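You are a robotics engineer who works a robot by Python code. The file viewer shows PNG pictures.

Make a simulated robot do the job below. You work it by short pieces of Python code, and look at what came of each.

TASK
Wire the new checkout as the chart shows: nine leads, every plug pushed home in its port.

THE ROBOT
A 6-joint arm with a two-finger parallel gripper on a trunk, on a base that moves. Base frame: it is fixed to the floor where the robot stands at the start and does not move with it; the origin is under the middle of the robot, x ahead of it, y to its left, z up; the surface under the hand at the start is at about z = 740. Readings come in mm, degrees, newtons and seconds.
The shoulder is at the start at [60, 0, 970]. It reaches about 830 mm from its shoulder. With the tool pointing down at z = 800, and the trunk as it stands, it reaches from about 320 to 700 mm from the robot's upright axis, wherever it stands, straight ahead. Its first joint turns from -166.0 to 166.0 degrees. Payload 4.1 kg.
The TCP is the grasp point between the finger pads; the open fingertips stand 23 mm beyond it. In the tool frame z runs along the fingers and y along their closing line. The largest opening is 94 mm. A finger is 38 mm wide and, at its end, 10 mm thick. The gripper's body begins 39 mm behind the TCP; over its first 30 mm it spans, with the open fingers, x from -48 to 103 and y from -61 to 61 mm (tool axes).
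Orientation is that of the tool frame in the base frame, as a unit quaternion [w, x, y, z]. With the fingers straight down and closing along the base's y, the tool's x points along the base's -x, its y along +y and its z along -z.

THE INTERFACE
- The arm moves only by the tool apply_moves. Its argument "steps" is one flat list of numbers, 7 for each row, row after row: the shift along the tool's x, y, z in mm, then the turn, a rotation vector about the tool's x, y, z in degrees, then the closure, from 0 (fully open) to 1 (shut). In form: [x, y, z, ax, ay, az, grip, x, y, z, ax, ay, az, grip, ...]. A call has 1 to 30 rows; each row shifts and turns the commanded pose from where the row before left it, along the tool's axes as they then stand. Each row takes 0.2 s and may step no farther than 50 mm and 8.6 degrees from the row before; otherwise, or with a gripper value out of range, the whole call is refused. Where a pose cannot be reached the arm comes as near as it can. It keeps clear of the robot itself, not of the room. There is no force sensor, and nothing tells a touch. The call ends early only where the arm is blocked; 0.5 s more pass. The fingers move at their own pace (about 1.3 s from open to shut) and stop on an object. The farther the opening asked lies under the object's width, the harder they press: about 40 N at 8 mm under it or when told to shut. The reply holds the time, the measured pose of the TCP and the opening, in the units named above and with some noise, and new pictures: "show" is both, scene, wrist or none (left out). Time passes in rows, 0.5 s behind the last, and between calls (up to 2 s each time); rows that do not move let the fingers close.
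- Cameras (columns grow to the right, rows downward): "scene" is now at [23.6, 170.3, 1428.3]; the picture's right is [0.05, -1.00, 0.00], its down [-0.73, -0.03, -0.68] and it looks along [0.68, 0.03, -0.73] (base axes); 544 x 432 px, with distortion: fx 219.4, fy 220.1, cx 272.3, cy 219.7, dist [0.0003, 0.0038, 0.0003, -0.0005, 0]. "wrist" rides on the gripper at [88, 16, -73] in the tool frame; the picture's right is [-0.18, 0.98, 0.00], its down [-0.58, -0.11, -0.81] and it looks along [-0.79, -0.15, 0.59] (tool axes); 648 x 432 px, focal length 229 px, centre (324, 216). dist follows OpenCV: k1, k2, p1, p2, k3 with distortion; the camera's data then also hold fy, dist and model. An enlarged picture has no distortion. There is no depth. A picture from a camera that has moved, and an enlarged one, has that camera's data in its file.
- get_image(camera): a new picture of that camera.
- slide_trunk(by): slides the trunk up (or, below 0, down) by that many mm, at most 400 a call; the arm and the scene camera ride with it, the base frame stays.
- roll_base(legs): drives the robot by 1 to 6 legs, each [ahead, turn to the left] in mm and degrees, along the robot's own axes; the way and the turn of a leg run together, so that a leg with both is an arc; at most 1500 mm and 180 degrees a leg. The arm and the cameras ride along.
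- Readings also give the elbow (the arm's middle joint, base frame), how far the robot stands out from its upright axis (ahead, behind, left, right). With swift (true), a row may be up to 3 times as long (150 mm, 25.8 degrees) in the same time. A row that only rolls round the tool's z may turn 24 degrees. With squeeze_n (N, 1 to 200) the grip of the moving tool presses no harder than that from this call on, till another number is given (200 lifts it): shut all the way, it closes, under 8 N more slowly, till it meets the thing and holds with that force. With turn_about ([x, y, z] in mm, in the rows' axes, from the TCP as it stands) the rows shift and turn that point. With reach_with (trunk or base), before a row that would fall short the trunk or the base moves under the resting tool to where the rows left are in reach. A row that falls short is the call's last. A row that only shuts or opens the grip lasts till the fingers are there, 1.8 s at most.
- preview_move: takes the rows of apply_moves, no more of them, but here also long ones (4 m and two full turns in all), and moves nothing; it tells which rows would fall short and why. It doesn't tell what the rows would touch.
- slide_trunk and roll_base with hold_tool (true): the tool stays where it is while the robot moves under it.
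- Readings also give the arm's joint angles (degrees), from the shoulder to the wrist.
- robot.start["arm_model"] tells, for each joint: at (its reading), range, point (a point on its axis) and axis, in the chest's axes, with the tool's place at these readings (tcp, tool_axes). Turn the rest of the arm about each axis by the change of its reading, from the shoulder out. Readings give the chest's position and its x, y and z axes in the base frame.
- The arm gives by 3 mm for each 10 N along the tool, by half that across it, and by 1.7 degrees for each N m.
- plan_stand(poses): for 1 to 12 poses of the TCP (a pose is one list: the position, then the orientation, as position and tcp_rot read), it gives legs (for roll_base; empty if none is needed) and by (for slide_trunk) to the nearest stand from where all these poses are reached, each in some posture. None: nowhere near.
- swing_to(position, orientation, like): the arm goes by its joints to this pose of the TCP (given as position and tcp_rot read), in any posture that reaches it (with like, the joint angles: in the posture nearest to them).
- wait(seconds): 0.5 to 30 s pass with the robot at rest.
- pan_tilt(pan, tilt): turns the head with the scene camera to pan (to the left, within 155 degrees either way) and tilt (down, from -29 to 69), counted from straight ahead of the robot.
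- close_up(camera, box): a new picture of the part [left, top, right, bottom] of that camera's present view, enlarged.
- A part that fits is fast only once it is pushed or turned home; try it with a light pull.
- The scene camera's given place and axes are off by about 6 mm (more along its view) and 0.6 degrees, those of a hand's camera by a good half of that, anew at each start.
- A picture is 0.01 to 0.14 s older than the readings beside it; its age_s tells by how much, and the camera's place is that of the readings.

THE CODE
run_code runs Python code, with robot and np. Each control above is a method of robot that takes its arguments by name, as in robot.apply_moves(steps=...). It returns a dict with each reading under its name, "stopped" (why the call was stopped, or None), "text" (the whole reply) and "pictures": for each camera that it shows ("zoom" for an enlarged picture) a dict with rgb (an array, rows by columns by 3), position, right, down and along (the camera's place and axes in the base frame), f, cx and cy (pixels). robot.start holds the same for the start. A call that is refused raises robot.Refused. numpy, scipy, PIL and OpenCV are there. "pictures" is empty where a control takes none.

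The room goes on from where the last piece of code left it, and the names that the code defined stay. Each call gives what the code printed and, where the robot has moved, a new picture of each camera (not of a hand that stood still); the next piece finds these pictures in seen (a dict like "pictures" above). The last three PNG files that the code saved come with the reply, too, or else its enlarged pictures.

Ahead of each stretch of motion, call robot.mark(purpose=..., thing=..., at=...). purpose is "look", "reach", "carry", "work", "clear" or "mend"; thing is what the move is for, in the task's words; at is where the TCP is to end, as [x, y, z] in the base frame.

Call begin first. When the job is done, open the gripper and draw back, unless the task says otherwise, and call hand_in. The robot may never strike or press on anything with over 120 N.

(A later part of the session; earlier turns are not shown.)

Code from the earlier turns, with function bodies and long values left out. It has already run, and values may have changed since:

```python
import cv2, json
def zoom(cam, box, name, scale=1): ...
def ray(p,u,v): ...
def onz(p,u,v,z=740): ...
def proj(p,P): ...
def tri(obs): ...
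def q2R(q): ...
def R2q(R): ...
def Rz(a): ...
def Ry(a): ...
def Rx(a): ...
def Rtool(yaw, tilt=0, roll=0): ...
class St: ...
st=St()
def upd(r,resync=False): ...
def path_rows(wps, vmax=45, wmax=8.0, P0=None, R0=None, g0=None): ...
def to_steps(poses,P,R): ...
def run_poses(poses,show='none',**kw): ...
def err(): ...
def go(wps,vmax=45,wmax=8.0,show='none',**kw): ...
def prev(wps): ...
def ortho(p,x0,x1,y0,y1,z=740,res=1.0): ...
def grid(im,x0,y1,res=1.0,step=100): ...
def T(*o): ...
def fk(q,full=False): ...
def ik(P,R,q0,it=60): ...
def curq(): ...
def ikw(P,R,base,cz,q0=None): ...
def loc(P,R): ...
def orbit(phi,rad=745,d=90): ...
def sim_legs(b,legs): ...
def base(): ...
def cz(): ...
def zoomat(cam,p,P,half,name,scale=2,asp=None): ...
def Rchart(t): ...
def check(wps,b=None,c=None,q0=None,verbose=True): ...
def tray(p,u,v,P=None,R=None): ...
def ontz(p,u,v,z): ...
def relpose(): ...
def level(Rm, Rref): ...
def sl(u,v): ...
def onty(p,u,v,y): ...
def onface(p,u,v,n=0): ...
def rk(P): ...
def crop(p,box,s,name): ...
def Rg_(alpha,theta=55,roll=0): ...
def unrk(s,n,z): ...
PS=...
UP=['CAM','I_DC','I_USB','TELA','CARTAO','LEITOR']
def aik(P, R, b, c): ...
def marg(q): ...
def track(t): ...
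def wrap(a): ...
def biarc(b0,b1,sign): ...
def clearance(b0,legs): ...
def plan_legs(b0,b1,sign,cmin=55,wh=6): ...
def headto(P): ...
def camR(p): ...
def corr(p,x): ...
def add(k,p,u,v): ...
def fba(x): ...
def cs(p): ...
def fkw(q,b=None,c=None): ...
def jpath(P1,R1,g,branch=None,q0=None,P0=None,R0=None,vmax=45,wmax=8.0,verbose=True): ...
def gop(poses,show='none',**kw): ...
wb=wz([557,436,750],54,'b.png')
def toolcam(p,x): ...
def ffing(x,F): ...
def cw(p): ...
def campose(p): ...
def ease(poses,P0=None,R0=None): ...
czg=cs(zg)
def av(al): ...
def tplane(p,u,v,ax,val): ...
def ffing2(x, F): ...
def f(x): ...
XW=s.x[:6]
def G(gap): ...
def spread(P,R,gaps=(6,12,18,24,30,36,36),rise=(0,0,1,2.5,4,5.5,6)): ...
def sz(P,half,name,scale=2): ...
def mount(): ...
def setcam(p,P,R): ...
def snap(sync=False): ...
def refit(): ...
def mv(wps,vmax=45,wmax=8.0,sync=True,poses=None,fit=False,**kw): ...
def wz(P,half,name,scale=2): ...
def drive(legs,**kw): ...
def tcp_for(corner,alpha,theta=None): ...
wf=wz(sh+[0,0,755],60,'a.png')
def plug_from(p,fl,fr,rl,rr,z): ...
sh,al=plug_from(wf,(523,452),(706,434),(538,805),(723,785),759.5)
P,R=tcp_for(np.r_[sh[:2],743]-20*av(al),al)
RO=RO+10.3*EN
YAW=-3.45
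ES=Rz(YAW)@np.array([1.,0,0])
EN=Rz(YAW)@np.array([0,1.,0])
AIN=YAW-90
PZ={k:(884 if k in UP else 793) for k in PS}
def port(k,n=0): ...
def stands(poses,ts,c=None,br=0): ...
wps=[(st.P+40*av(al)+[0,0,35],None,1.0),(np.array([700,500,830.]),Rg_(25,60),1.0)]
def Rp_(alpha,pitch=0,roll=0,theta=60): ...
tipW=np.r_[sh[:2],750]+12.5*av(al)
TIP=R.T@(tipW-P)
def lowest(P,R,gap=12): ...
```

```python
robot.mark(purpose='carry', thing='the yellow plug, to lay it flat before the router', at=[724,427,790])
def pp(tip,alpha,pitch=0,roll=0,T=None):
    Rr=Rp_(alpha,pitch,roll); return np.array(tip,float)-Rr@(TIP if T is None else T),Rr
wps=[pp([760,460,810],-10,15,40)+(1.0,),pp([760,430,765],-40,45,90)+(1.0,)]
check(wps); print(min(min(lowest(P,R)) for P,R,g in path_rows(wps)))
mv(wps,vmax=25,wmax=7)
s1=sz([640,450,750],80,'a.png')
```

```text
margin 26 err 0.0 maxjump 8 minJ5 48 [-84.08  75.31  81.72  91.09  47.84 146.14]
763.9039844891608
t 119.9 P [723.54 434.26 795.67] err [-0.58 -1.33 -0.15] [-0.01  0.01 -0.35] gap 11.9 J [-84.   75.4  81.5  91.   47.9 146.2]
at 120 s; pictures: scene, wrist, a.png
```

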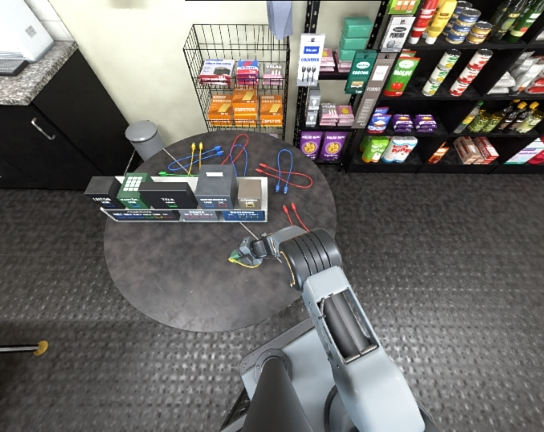

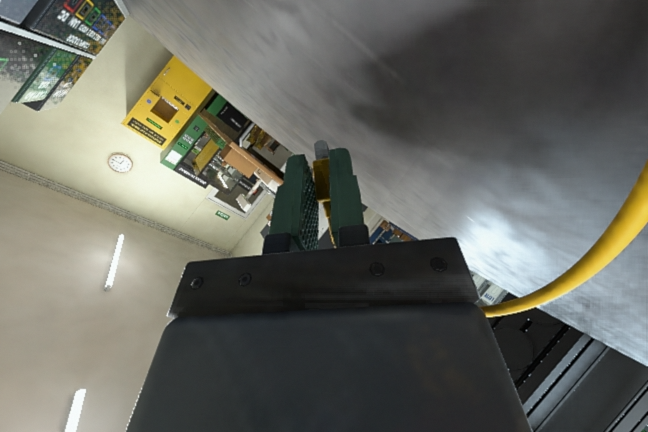

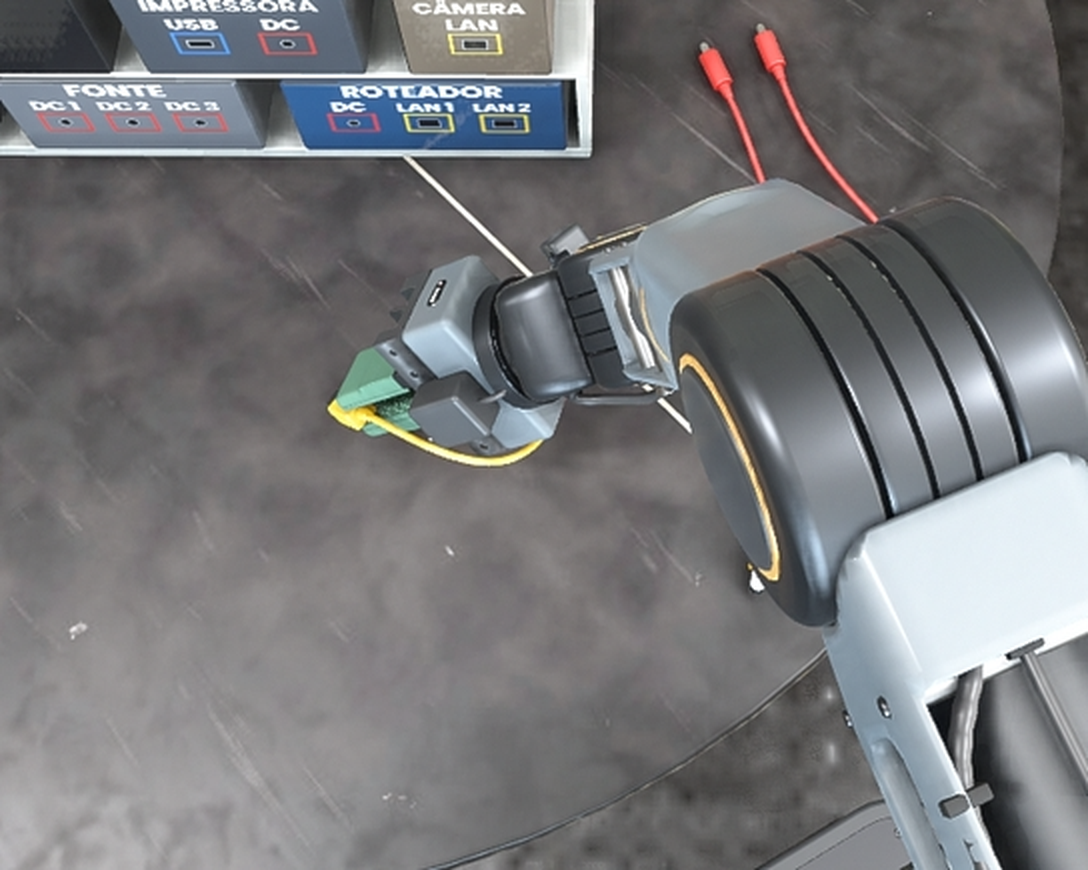

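```python
P,R=pp([760,430,751],-40,45,90)
print(lowest(P,R,22))
robot.mark(purpose='clear', thing='the yellow plug, laid flat', at=list(P-60*R[:,2]))
side=Rz(-40)@np.array([0,-1.,0])
wps=[(P,R,1.0,10),(P,R,G(22)),(P,R,G(22)),(P+25*side-8*R[:,2],R,G(22),15),(P+45*side+[0,0,50],R,G(22),25)]
check(wps)
mv(wps)
s1=sz([740,430,750],60,'a.png')
```

```text
(np.float64(758.8796974736517), np.float64(746.3684505832282), np.float64(753.8977643939879))
margin 19 err 0.1 maxjump 3 minJ5 48 [-79.63  71.81  79.73  82.4   50.08 153.26]
t 122.6 P [694.61 399.78 831.67] err [ 0.23 -0.14  0.98] [-0.05  0.04 -0.13] gap 21.8 J [-79.6  71.7  79.7  82.2  50.2 153.4]
at 123 s; pictures: scene, wrist, a.png
```

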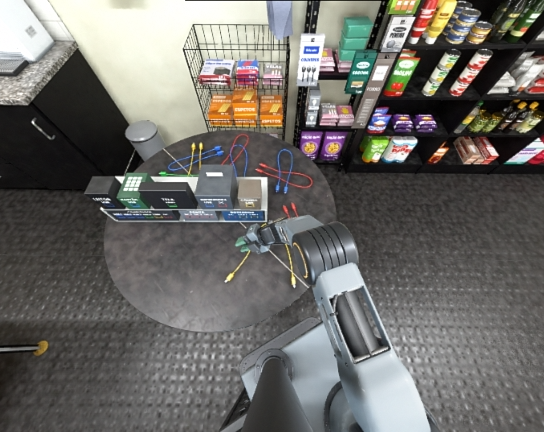

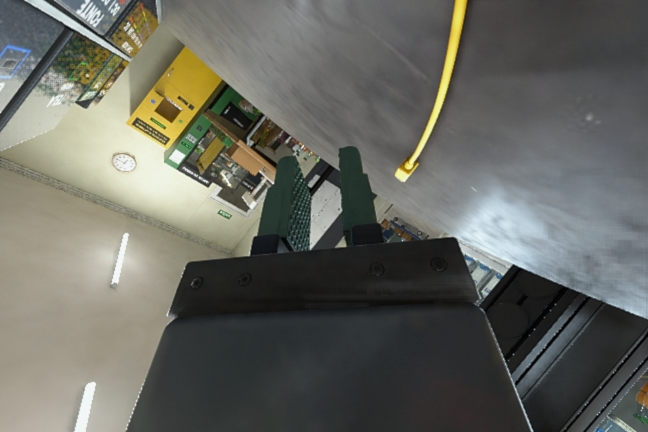

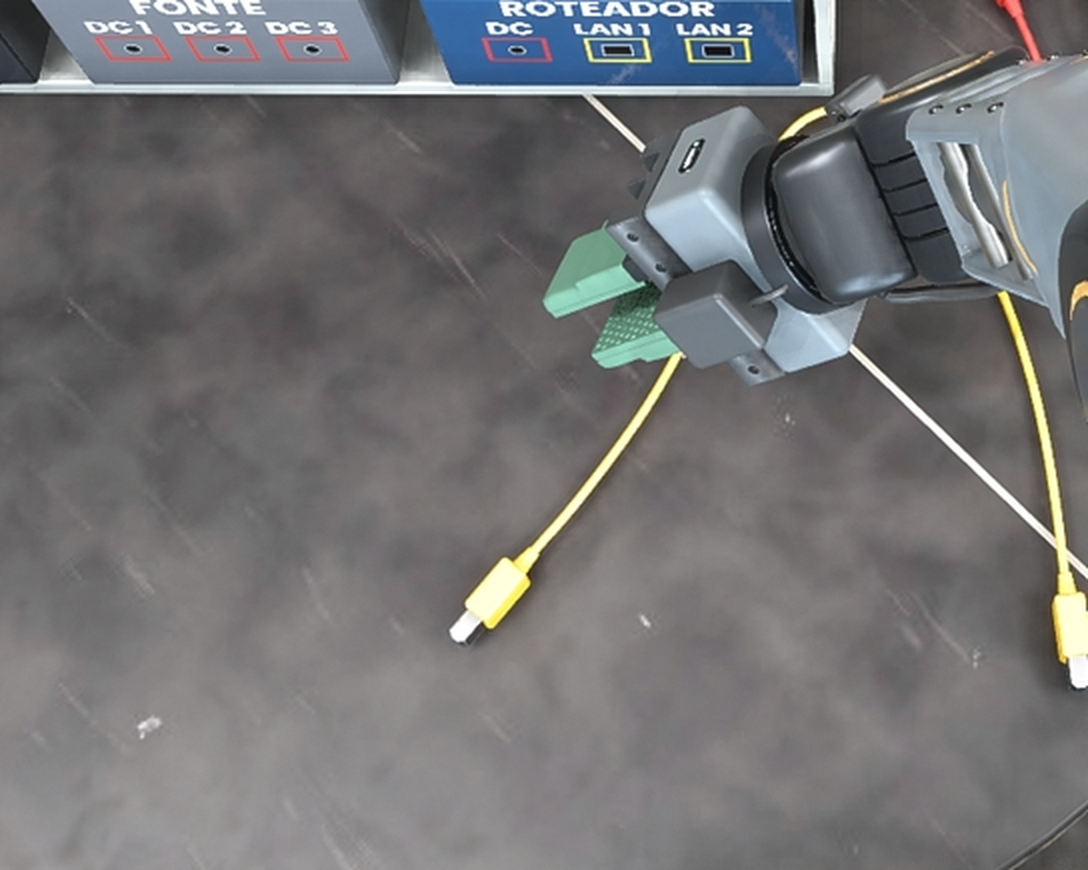

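```python
c=toolcam(st.W,XW)
def tp(u,v,ax,val):
    o,d=ray(c,u,v); return o+d*(val-o[ax])/d[ax]
print([tp(u,v,2,-39) for u,v in [(188,262),(457,237)]])
x0=tp(188,262,2,-39)[0]
print([tp(u,v,0,x0) for u,v in [(167,318),(480,301),(126,431),(527,431)]])
def tcam(p,P,R):
    q=dict(p); q['position']=R.T@(np.array(p['position'])-P)
    for k in('right','down','along'): q[k]=R.T@np.array(p[k])
    return q
tz=tcam(czg,np.array([541.6,418.8,882]),wb['R'])
print(tri([(c,188,262),(tz,663/2,538/2)]),tri([(c,457,237),(tz,415/2,331/2)]))
for z_ in (-100,): print('housing rear', [ (lambda o,d:o+d*(x0-o[0])/d[0])(*ray(tz,u/2,v/2)) for u,v in [(800,388),(715,478),(663,538),(415,331)]])
za_=zoom('scene',[228,218,280,262],'a.png',2)
```

```text
[array([ 27.59, -44.46, -39.  ]), array([ 26.66,  45.8 , -39.  ])]
[array([ 27.59, -44.6 , -57.67]), array([ 27.59,  44.71, -58.04]), array([ 27.59, -44.42, -83.33]), array([ 27.59,  43.86, -82.03])]
(array([ 25.79, -46.16, -39.84]), array([1.7, 1.7])) (array([ 33.56,  44.26, -43.01]), array([1.4, 1.4]))
housing rear [array([ 27.59, -51.8 , -99.06]), array([ 27.59, -48.32, -64.55]), array([ 27.59, -47.  , -41.92]), array([ 27.59,  47.56, -42.05])]
at 123 s; pictures: a.png
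```

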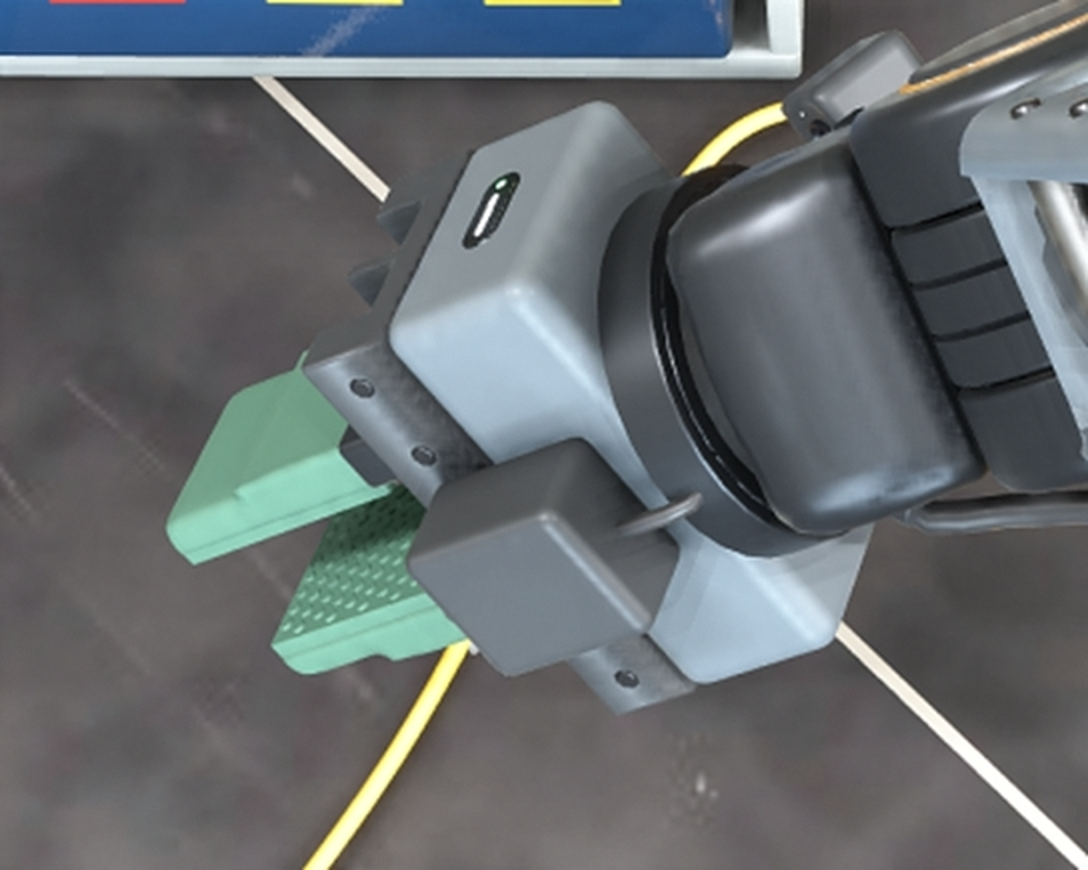

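```python
def inspose(k,gap,roll,T=None,theta=60):
    # pose with the plug's tip `gap` mm before the face
    Rr=Rp_(AIN,0,roll,theta); return port(k,gap)-Rr@(TIP if T is None else T),Rr
stands([inspose('R_LAN1',-12,90),inspose('R_LAN1',70,90),inspose('CAM',-12,90),inspose('CAM',70,90),tcp_for([722,500,743],48)],range(80,115,5))
print(onz(s1,481/2,617/2,760),onz(s1,520/2,568/2,760),onz(s1,1072/2,660/2,760),onz(s1,1068/2,598/2,760))
```

```text
80 [931. 923. 170.] ['x', '21', '25', '36', 'x'] 
85 [864. 932. 175.] ['13', '24', '31', '35', 'x'] [-73. 105.  38. 125.  67. 119.]
90 [797. 935. 180.] ['18', '26', '32', '33', '12'] [-75. 100.  51. 134.  68. 111.]
95 [730. 932. 185.] ['20', '19', '24', '24', '21'] [-77.  97.  59. 143.  70. 104.]
100 [663. 923. 190.] ['11', '9', '16', '14', '22'] [-80.  94.  65. 152.  72.  99.]
105 [598. 909. 195.] ['2', '0', '7', '4', '20'] [-84.  93.  69. 161.  73.  96.]
110 [534. 889. 200.] ['-6', '-11', '-1', '-5', '17'] [-87.  92.  72. 170.  75.  93.]
[763.28 511.24 760.  ] [747.66 491.5  760.  ] [518.23 542.33 760.  ] [517.35 516.77 760.  ]
at 123 s; pictures: none, as the robot has not moved
```

```python
robot.mark(purpose='reach', thing='a plug of the near yellow lead (router LAN 1)', at=[745,490,800])
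legs=plan_legs(base(),track(95),-1)
r=drive(legs)
sh=np.array([763.3,511.2,760]); al=51.5
P,R=tcp_for(np.r_[sh[:2],775]-22*av(al),al)
ps=jpath(P+[0,0,35],R,G(36),branch=0)
print(min(min(lowest(p,Rr,36)) for p,Rr,g in ps))
mv([(P,R,G(36))],poses=ps,fit=True)
wf=wz(sh,60,'a.png')
```

```text
legs [[3, np.float64(-16.6)], [-255, np.float64(-4.6)]] end [ 728.69  938.82 -175.7 ] target [729.89 932.07 185.  ] clear (86, 101)
t 125.3 base [733.8, 935.5, -176.6] pos [746.4, 383.3, 831.8] None []
refit n=1 [ 0.13 -0.37  0.02 -0.    0.07 -0.06]
q [-79.6  71.7  79.7  82.1  50.2 153.3] -> [-83.92  84.22  53.64  30.63  95.76  23.25] rows 24 marg 19 minz 833
792.6757230136914
t 131.2 P [742.84 485.48 802.18] err [-1.86  0.29  0.69] [ 0.08 -0.24  0.23] gap 35.6 J [-83.4  91.9  44.4  30.4  97.5  23.6]
refit n=2 [-1.03  0.15  0.39  0.05 -0.12  0.14]
at 131 s; pictures: scene, wrist, a.png
```

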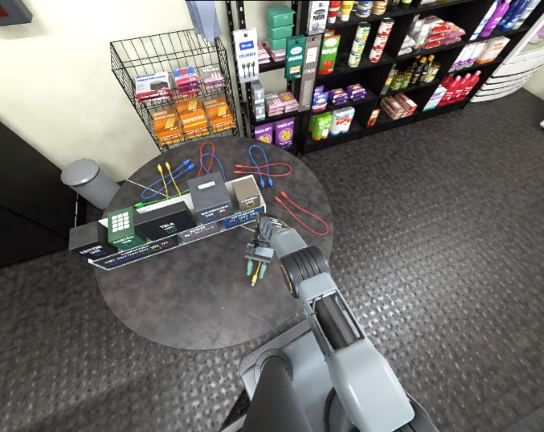

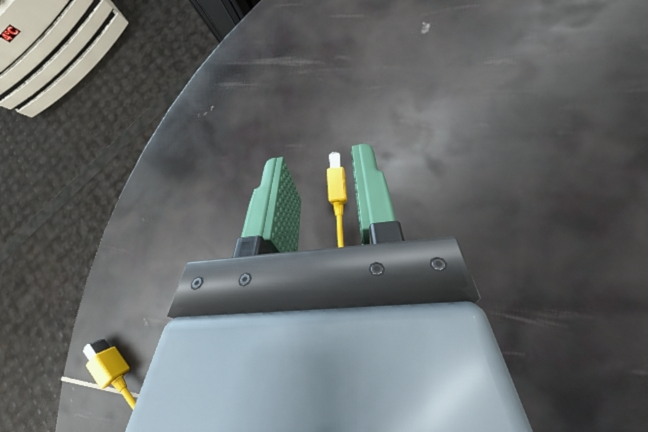

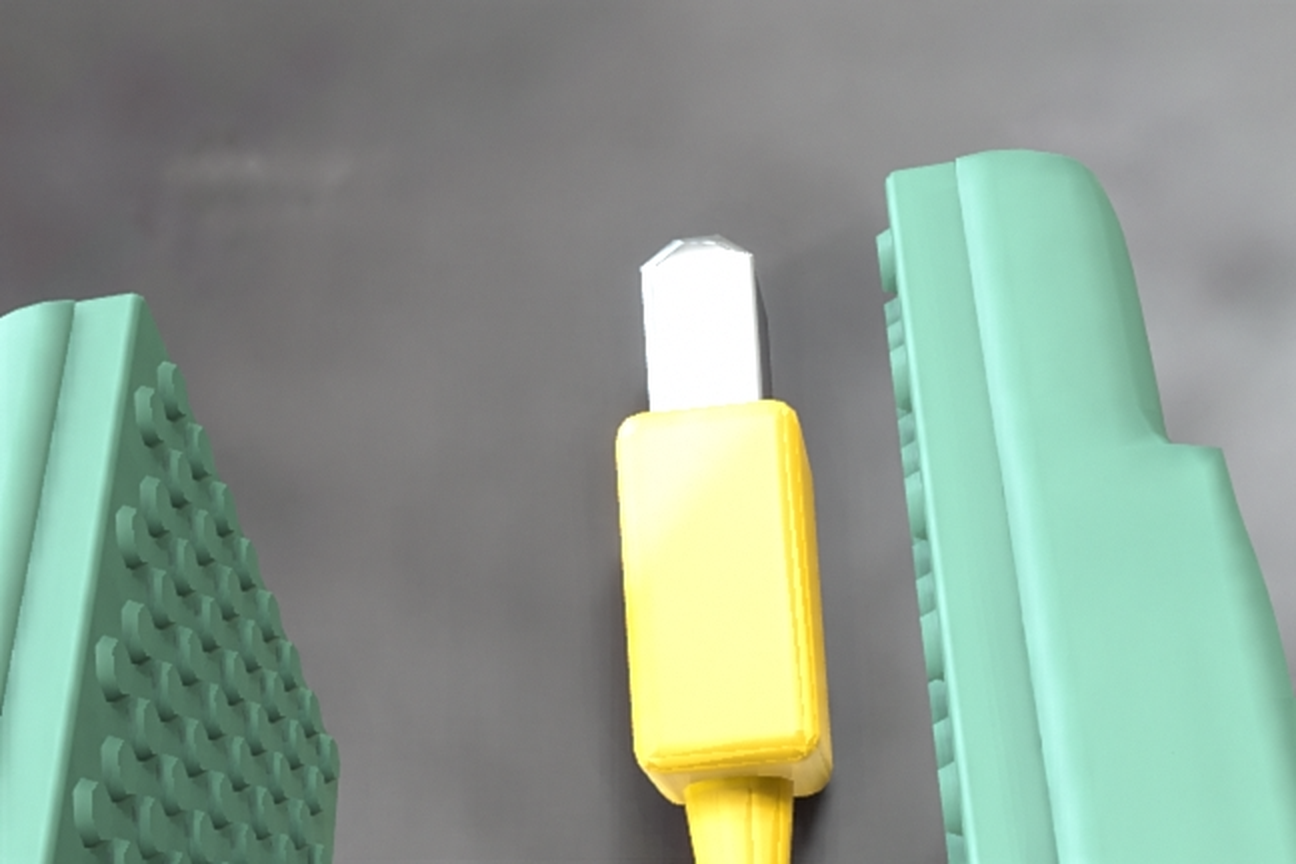

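```python
sh,al=plug_from(wf,(615,420),(797,399),(634,762),(820,742),759.5)
P,R=tcp_for(np.r_[sh[:2],743]-21*av(al),al)
print(aik(P,R,base(),cz())[0])
mv([(P+[0,0,8],R,G(28)),(P,R,G(28),8)],vmax=25)
mv([(P,R,1.0)],sync=False)
TIP=R.T@(np.r_[sh[:2],750]+12.5*av(al)-P); print(TIP)
wg=wz(sh,54,'a.png')
robot.mark(purpose='carry', thing='the yellow plug, to router LAN 1', at=list(inspose('R_LAN1',60,90)[0]))
wps=[pp([775,525,860],45,-10,0)+(1.0,),pp([775,450,1080],5,-20,30)+(1.0,)]
check(wps)
mv(wps,vmax=35)
s1=sz([680,430,880],100,'b.png')
```

```text
shoulder [767.15 509.41 759.5 ] alpha 48.9 len 23.3 w 12.3 12.4
[-83.7   97.35  39.23  32.58  96.    25.3 ]
t 131.9 P [746.2  485.4  770.18] err [-0.84  0.1   0.89] [ 0.01 -0.23 -0.03] gap 28.1 J [-83.2  97.8  38.2  32.6  96.6  25.4]
t 132.7 P [746.2  485.4  770.18] err [-0.78 -0.09  0.99] [ 0.01 -0.24 -0.04] gap 11.6 J [-83.2  97.9  38.   32.7  96.7  25.5]
[ 4.71 -0.   48.51]
margin 6 err 0.1 maxjump 9 minJ5 97 [-75.28  58.11  71.69  64.23 108.73  72.34]
t 135.7 P [ 728.39  435.8  1081.24] err [ 0.17  0.47 -0.24] [ 0.12 -0.5  -0.22] gap 11.6 J [-75.   58.6  71.1  64.6 108.9  72.5]
at 136 s; pictures: scene, wrist, a.png, b.png
```

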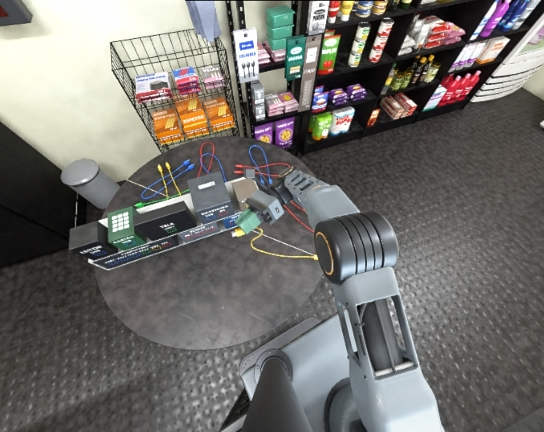

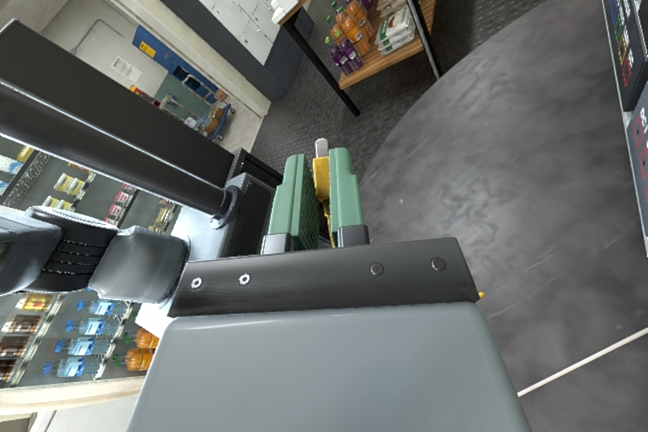

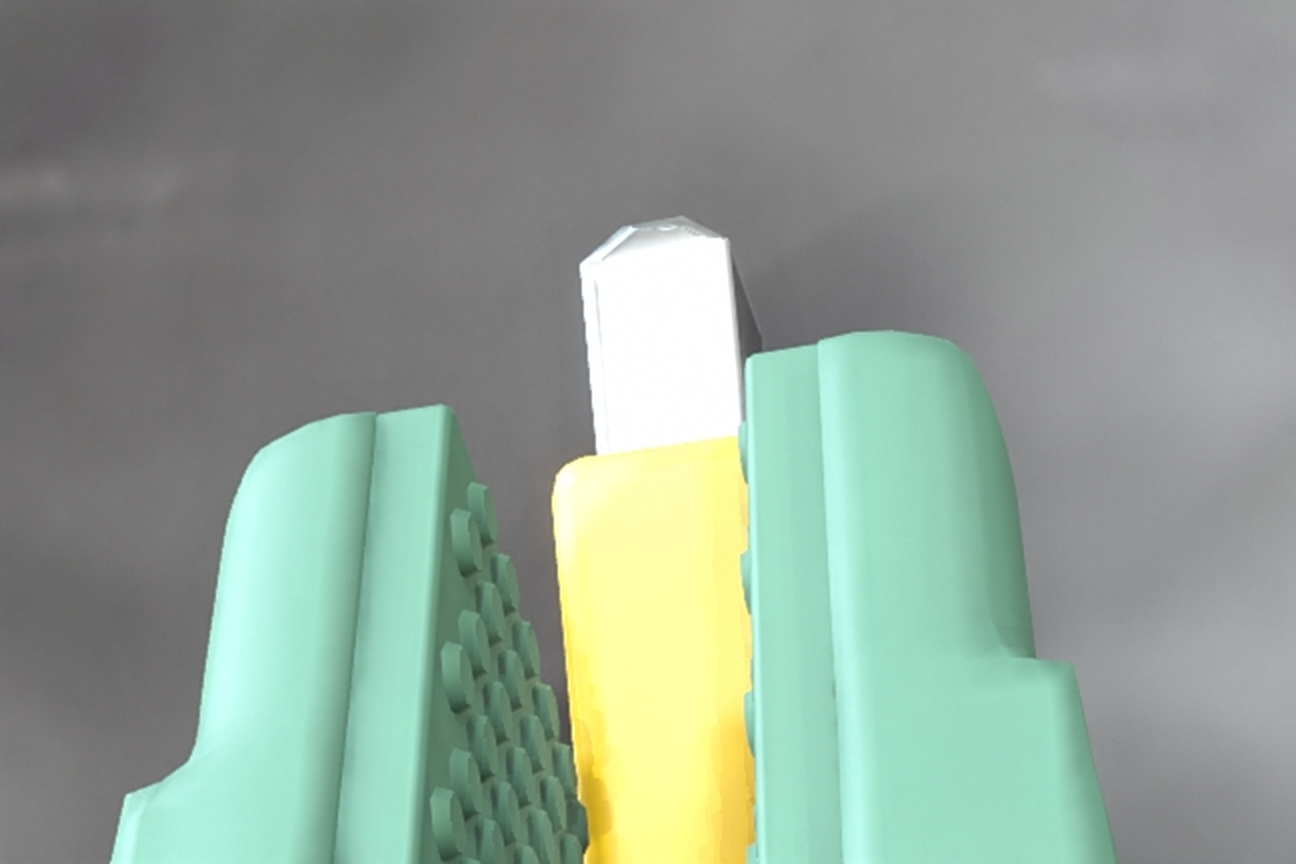

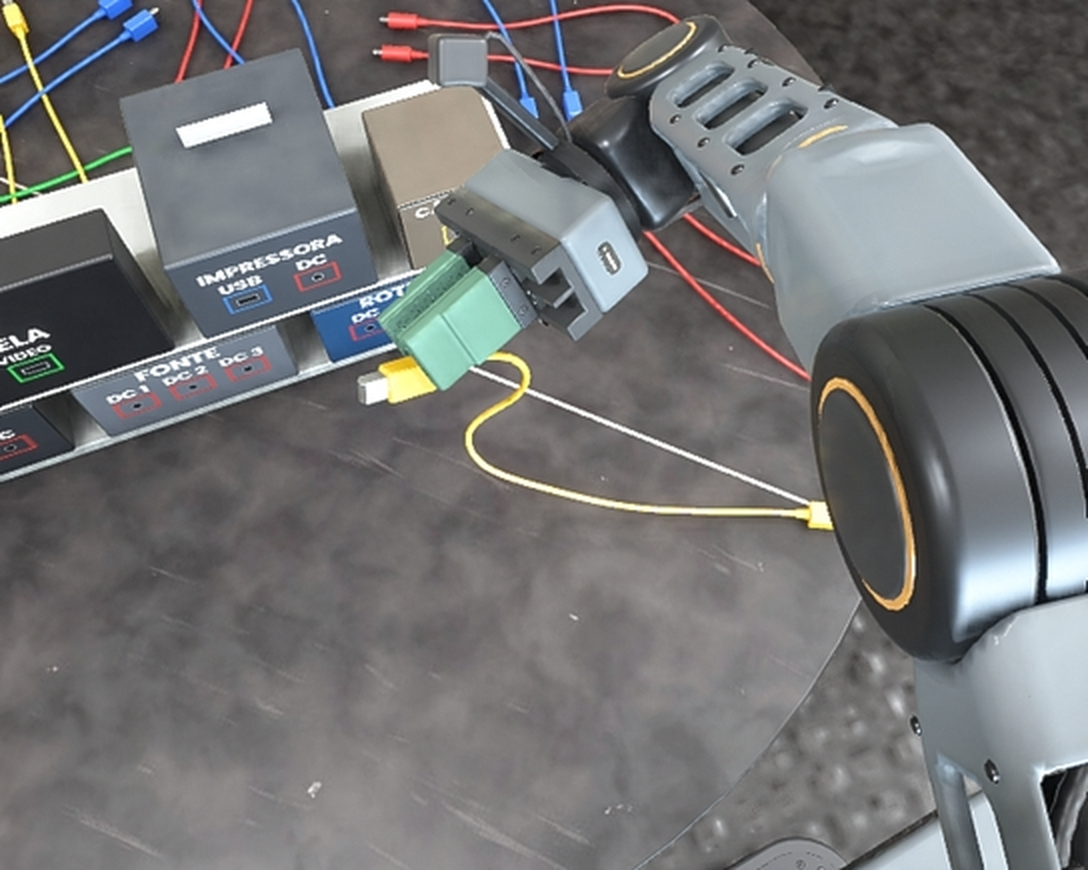

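```python
wps=[pp([810,440,1220],-25,-10,60)+(1.0,),pp([830,420,1330],-55,0,90)+(1.0,)]
check(wps)
mv(wps,vmax=30,wmax=6)
robot.wait(seconds=1.0)
s1=sz([780,450,1000],110,'a.png')
```

```text
margin 8 err 0.0 maxjump 9 minJ5 74 [-80.2   11.77 105.59  98.79  73.53 151.37]
t 139.4 P [ 788.02  444.77 1330.  ] err [-0.98  1.39 -0.82] [-0.13 -0.14 -0.26] gap 12.0 J [-79.7  12.1 105.7  99.1  73.7 150.9]
at 140 s; pictures: scene, wrist, a.png
```

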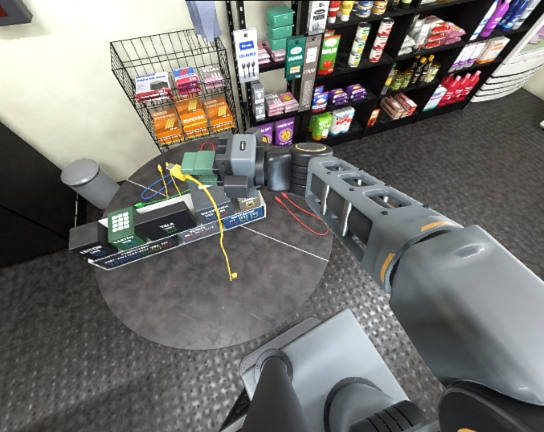

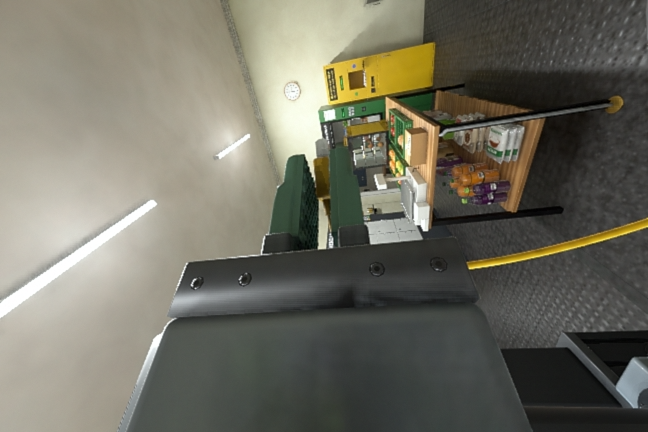

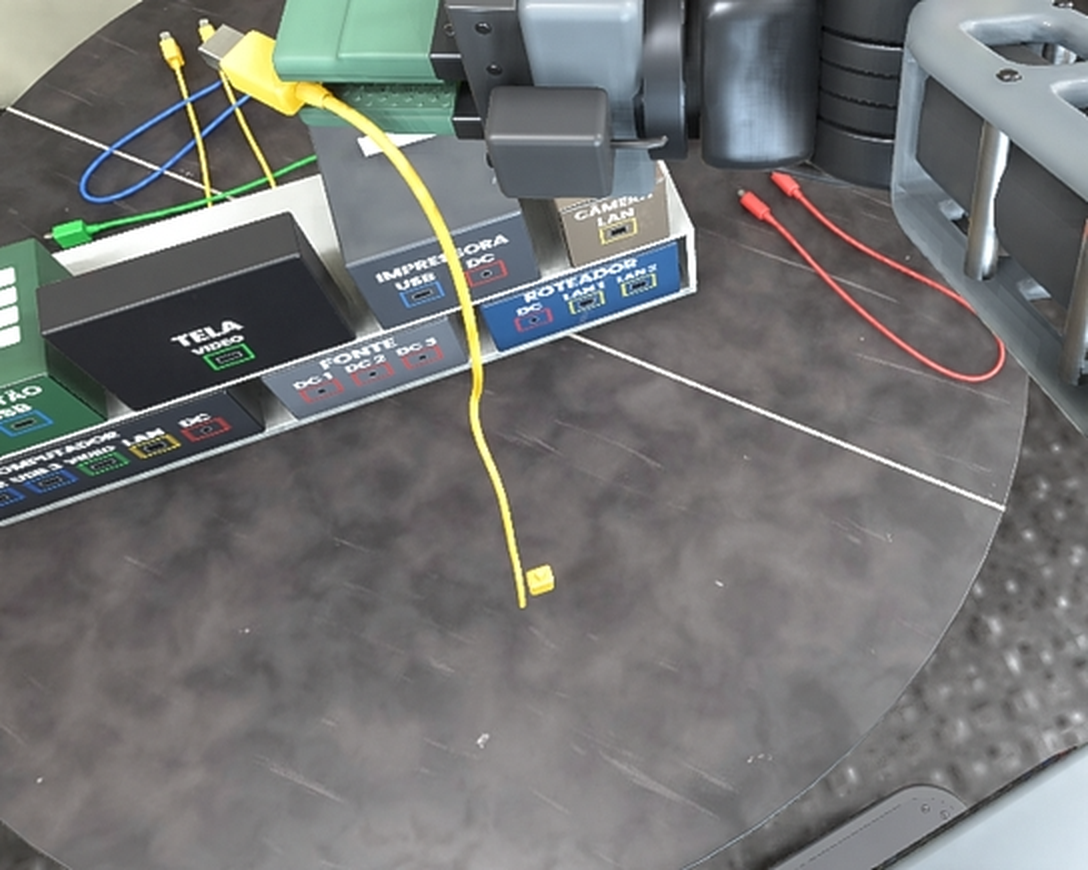

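```python
robot.wait(seconds=2.0)
s1=sz([790,480,780],46,'a.png')
robot.wait(seconds=0.5)
s2=sz([790,480,780],46,'b.png')
```

```text
at 145 s; pictures: scene, wrist, a.png, b.png
```

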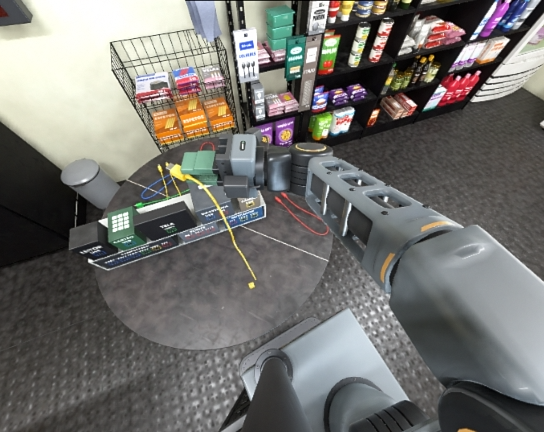

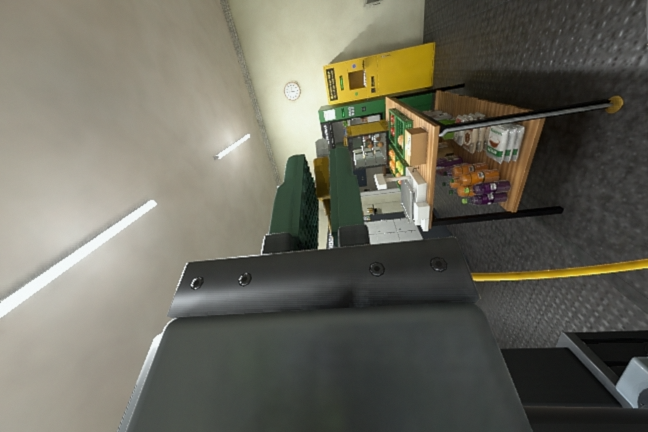

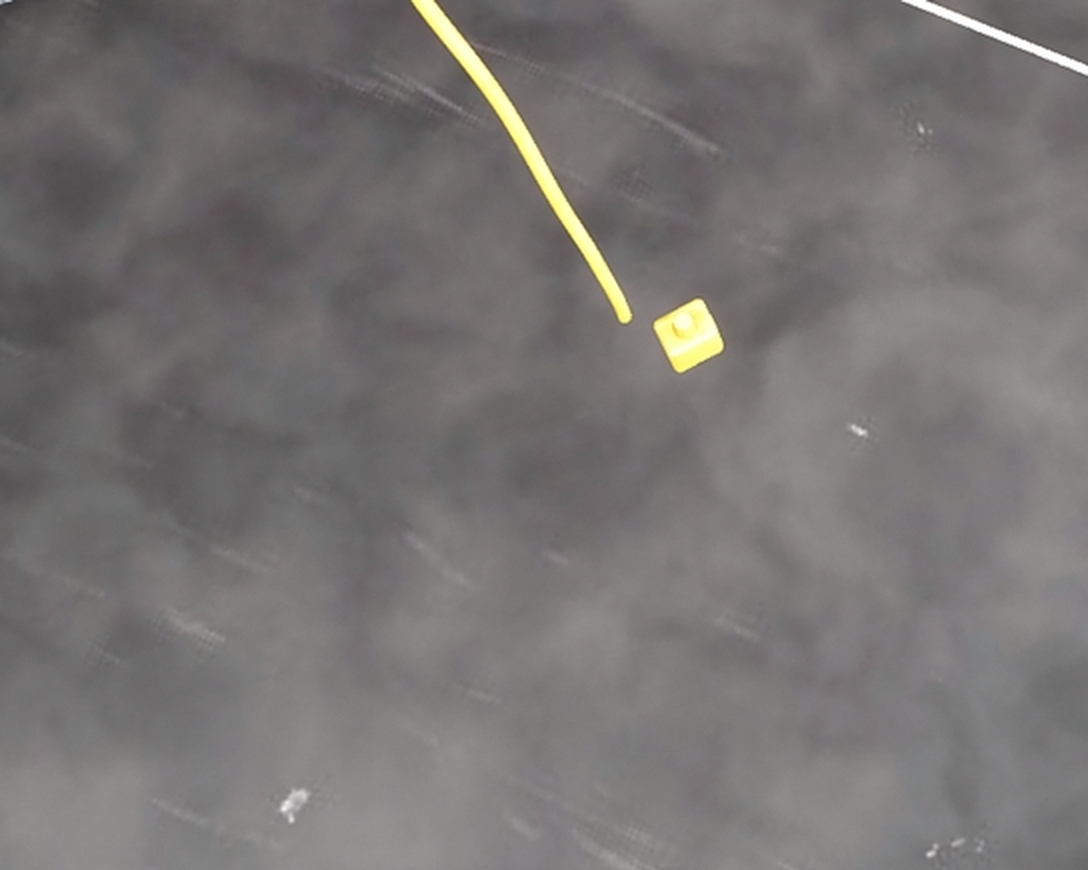

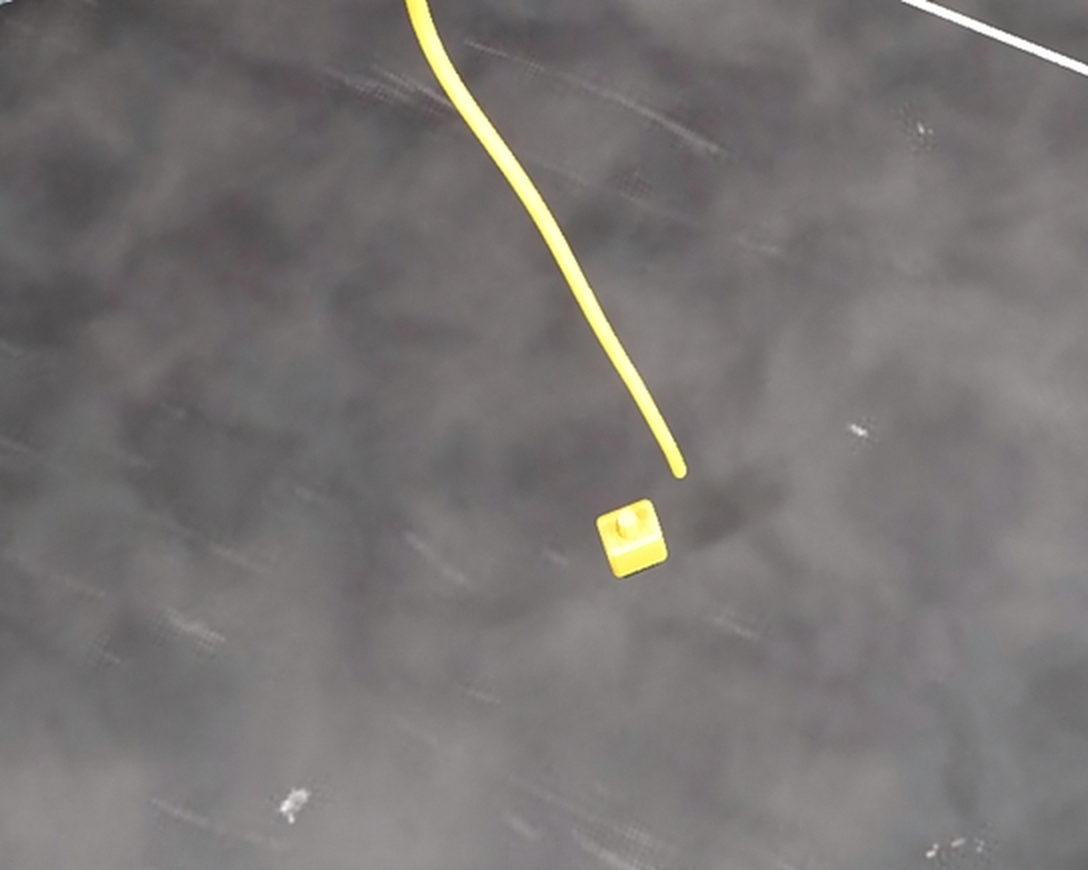

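```python
P1,R1=inspose('R_LAN1',42,90)
wps=[pp([885,350,1300],-55,0,90)+(1.0,20),pp([850,405,1215],-58,0,90)+(1.0,),pp([775,480,1080],-68,0,90)+(1.0,),pp([725,410,940],-85,0,90)+(1.0,),(P1+[0,0,45],R1,1.0)]
check(wps)
mv(wps,vmax=32,fit=True)
s1=sz([760,420,780],80,'a.png')
w1=wz(port('R_LAN1'),70,'b.png')
```

```text
margin 14 err 0.0 maxjump 10 minJ5 67 [-78.16  83.02  83.16 144.21  78.7   98.03]
t 153.2 P [689.85 348.41 838.  ] err [-1.33  1.04 -0.97] [ 0.09 -0.17 -0.08] gap 11.7 J [-77.7  83.4  82.6 144.   78.7  98.3]
refit n=6 [-0.4   0.56 -0.28 -0.02 -0.13 -0.1 ]
at 153 s; pictures: scene, wrist, a.png, b.png
```

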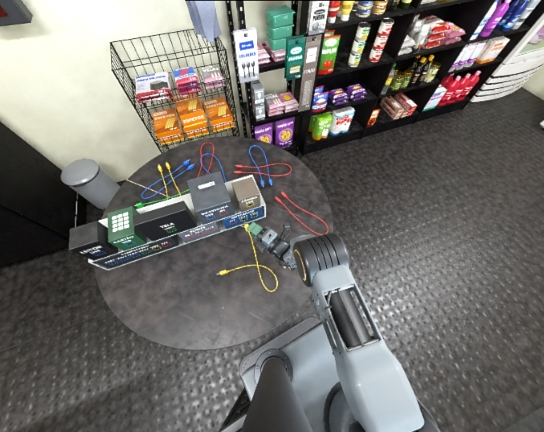

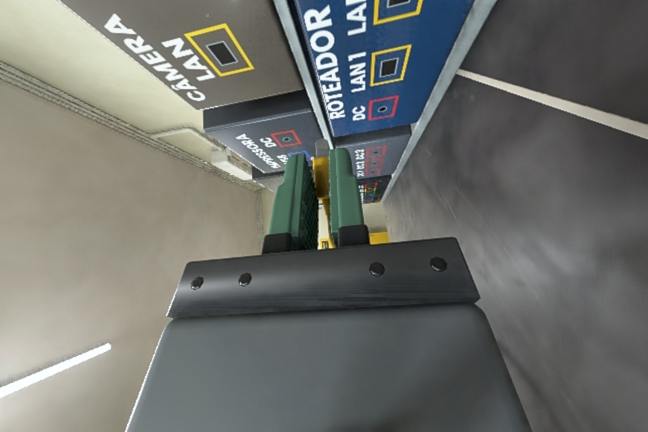

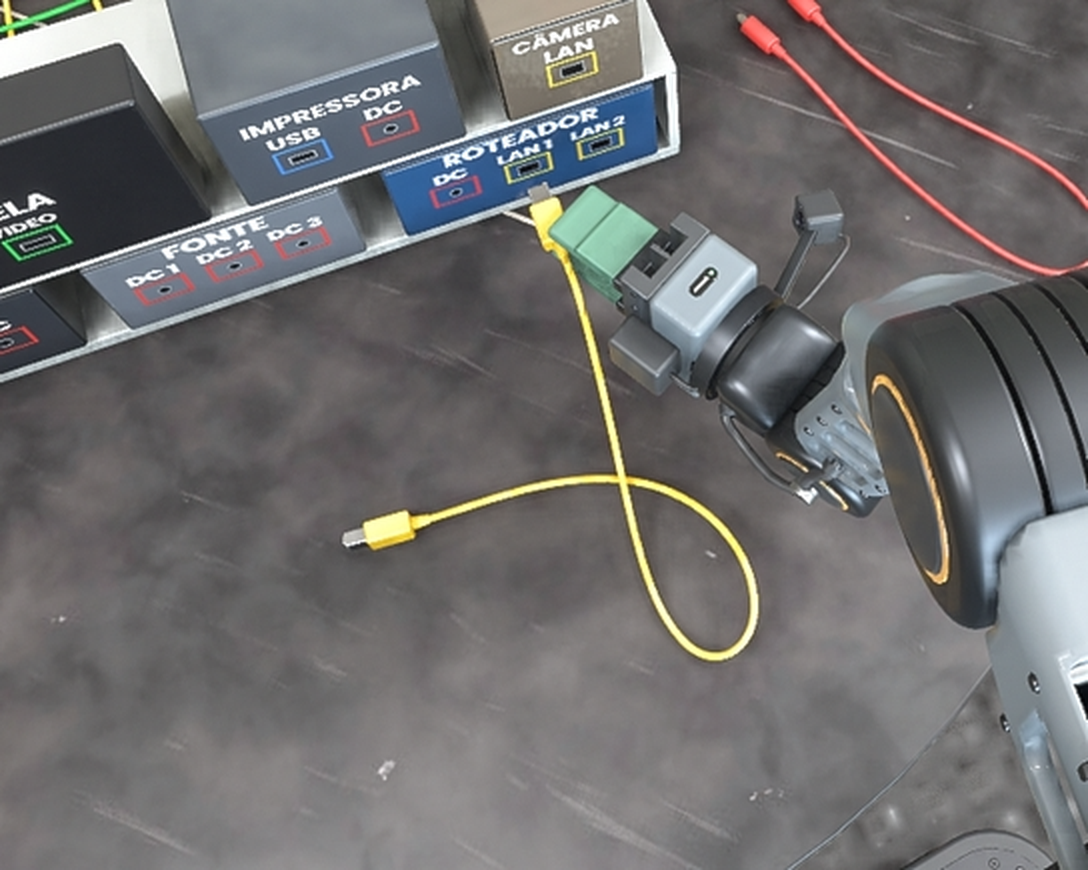

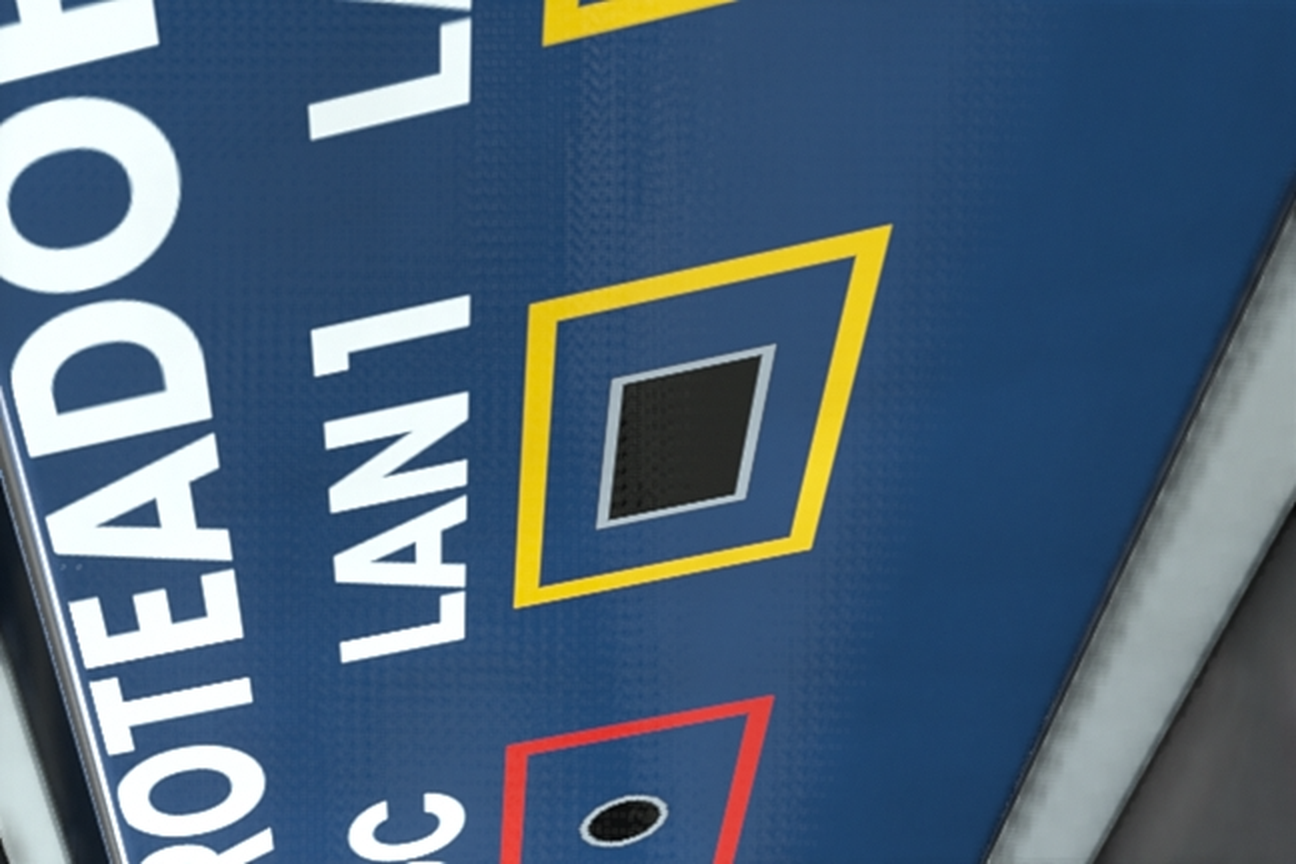

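```python
from scipy.ndimage import map_coordinates
COL={k:('Y' if ('LAN' in k or k=='CAM') else 'R' if 'DC' in k else 'G' if k in('C_VID','TELA') else 'B') for k in PS}
def colness(rgb,c):
    a=rgb.astype(float); r,g,b=a[...,0],a[...,1],a[...,2]
    return {'Y':(r+g)/2-b,'R':r-(g+b)/2,'G':g-(r+b)/2,'B':b-r}[c]
def samp(img,uv): return map_coordinates(img,[uv[...,1]-0.5,uv[...,0]-0.5],order=1,mode='nearest')
def frame_edges(p,c,C,w,h,rng):
    # subpixel points on the outer edge of a printed frame centred near C
    img=cv2.GaussianBlur(colness(p['rgb'],c),(0,0),0.7); H,W=img.shape; out=[]; EZ=np.array([0,0,1.])
    for e,(dn,dt,hn,ht) in enumerate([(ES,EZ,w/2,h/2),(-ES,EZ,w/2,h/2),(EZ,ES,h/2,w/2),(-EZ,ES,h/2,w/2)]):
        for t in np.linspace(-1,1,21)*(ht-rng-0.8):
            ds=np.linspace(-rng-1,rng+0.5,int(60*(rng+1))); uv=proj(p,C+np.outer(hn+ds,dn)+t*dt)
            if uv.min()<2 or uv[:,0].max()>W-2 or uv[:,1].max()>H-2: continue
            v=samp(img,uv); bg=np.median(v[-12:]); i=np.argmax(v); 
            if v[i]-bg<25: continue
            thr=(v[i]+bg)/2; j=np.nonzero(v>thr)[0][-1]
            if j>=len(v)-14: continue
            fr=(v[j]-thr)/(v[j]-v[j+1]); out.append((e,uv[j]+(uv[j+1]-uv[j])*fr))
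    return out
def edge_res(p,pts,C,w,h,yaw=0):
    es=Rz(yaw)@ES; en=Rz(yaw)@EN; r=[]
    for e,(u,v) in pts:
        o,d=ray(p,u,v); X=o+d*((C-o)@en)/(d@en)-C
        r.append([X@es-w/2,-X@es-w/2,X[2]-h/2,-X[2]-h/2][e])
    return np.array(r)
def corners_on_face(p,cs_): return np.array([rk(onface(p,u/2,v/2)) for u,v in cs_])
print(corners_on_face(w1,[(529,304),(893,224),(811,549),(513,609)]))
print(corners_on_face(w1,[(623,385),(762,354),(738,492),(609,520)]))
w1c=wz(port('CAM'),70,'c.png'); w1d=wz(port('R_DC'),54,'c.png'); w1i=wz(port('I_DC'),54,'c.png'); W1full=st.W
w1t=wz(st.P+st.R@TIP-8*st.R[:,2],54,'c.png')
P2,R2=inspose('R_LAN1',14,90)
mv([(P2,R2,1.0)],vmax=20)
w2=wz(port('R_LAN1',8),70,'a.png')
w2d=wz(port('R_DC'),54,'b.png'); w2c=wz(port('CAM'),70,'b.png'); w2i=wz(port('I_DC'),54,'b.png'); w2l=wz(port('R_LAN2'),80,'b.png')
```

```text
[[ 82.97  -0.   801.67]
 [ 82.99   0.   779.71]
 [112.17  -0.   779.54]
 [112.24   0.   801.55]]
[[ 91.53   0.   795.14]
 [ 91.42   0.   786.22]
 [104.26  -0.   785.95]
 [104.43  -0.   794.99]]
t 154.7 P [688.16 320.46 793.  ] err [-1.02 -1.38  0.33] [-0.   -0.22 -0.12] gap 11.7 J [-78.   94.3  65.1 143.4  73.3 102.3]
at 155 s; pictures: scene, wrist, c.png, a.png, b.png
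```

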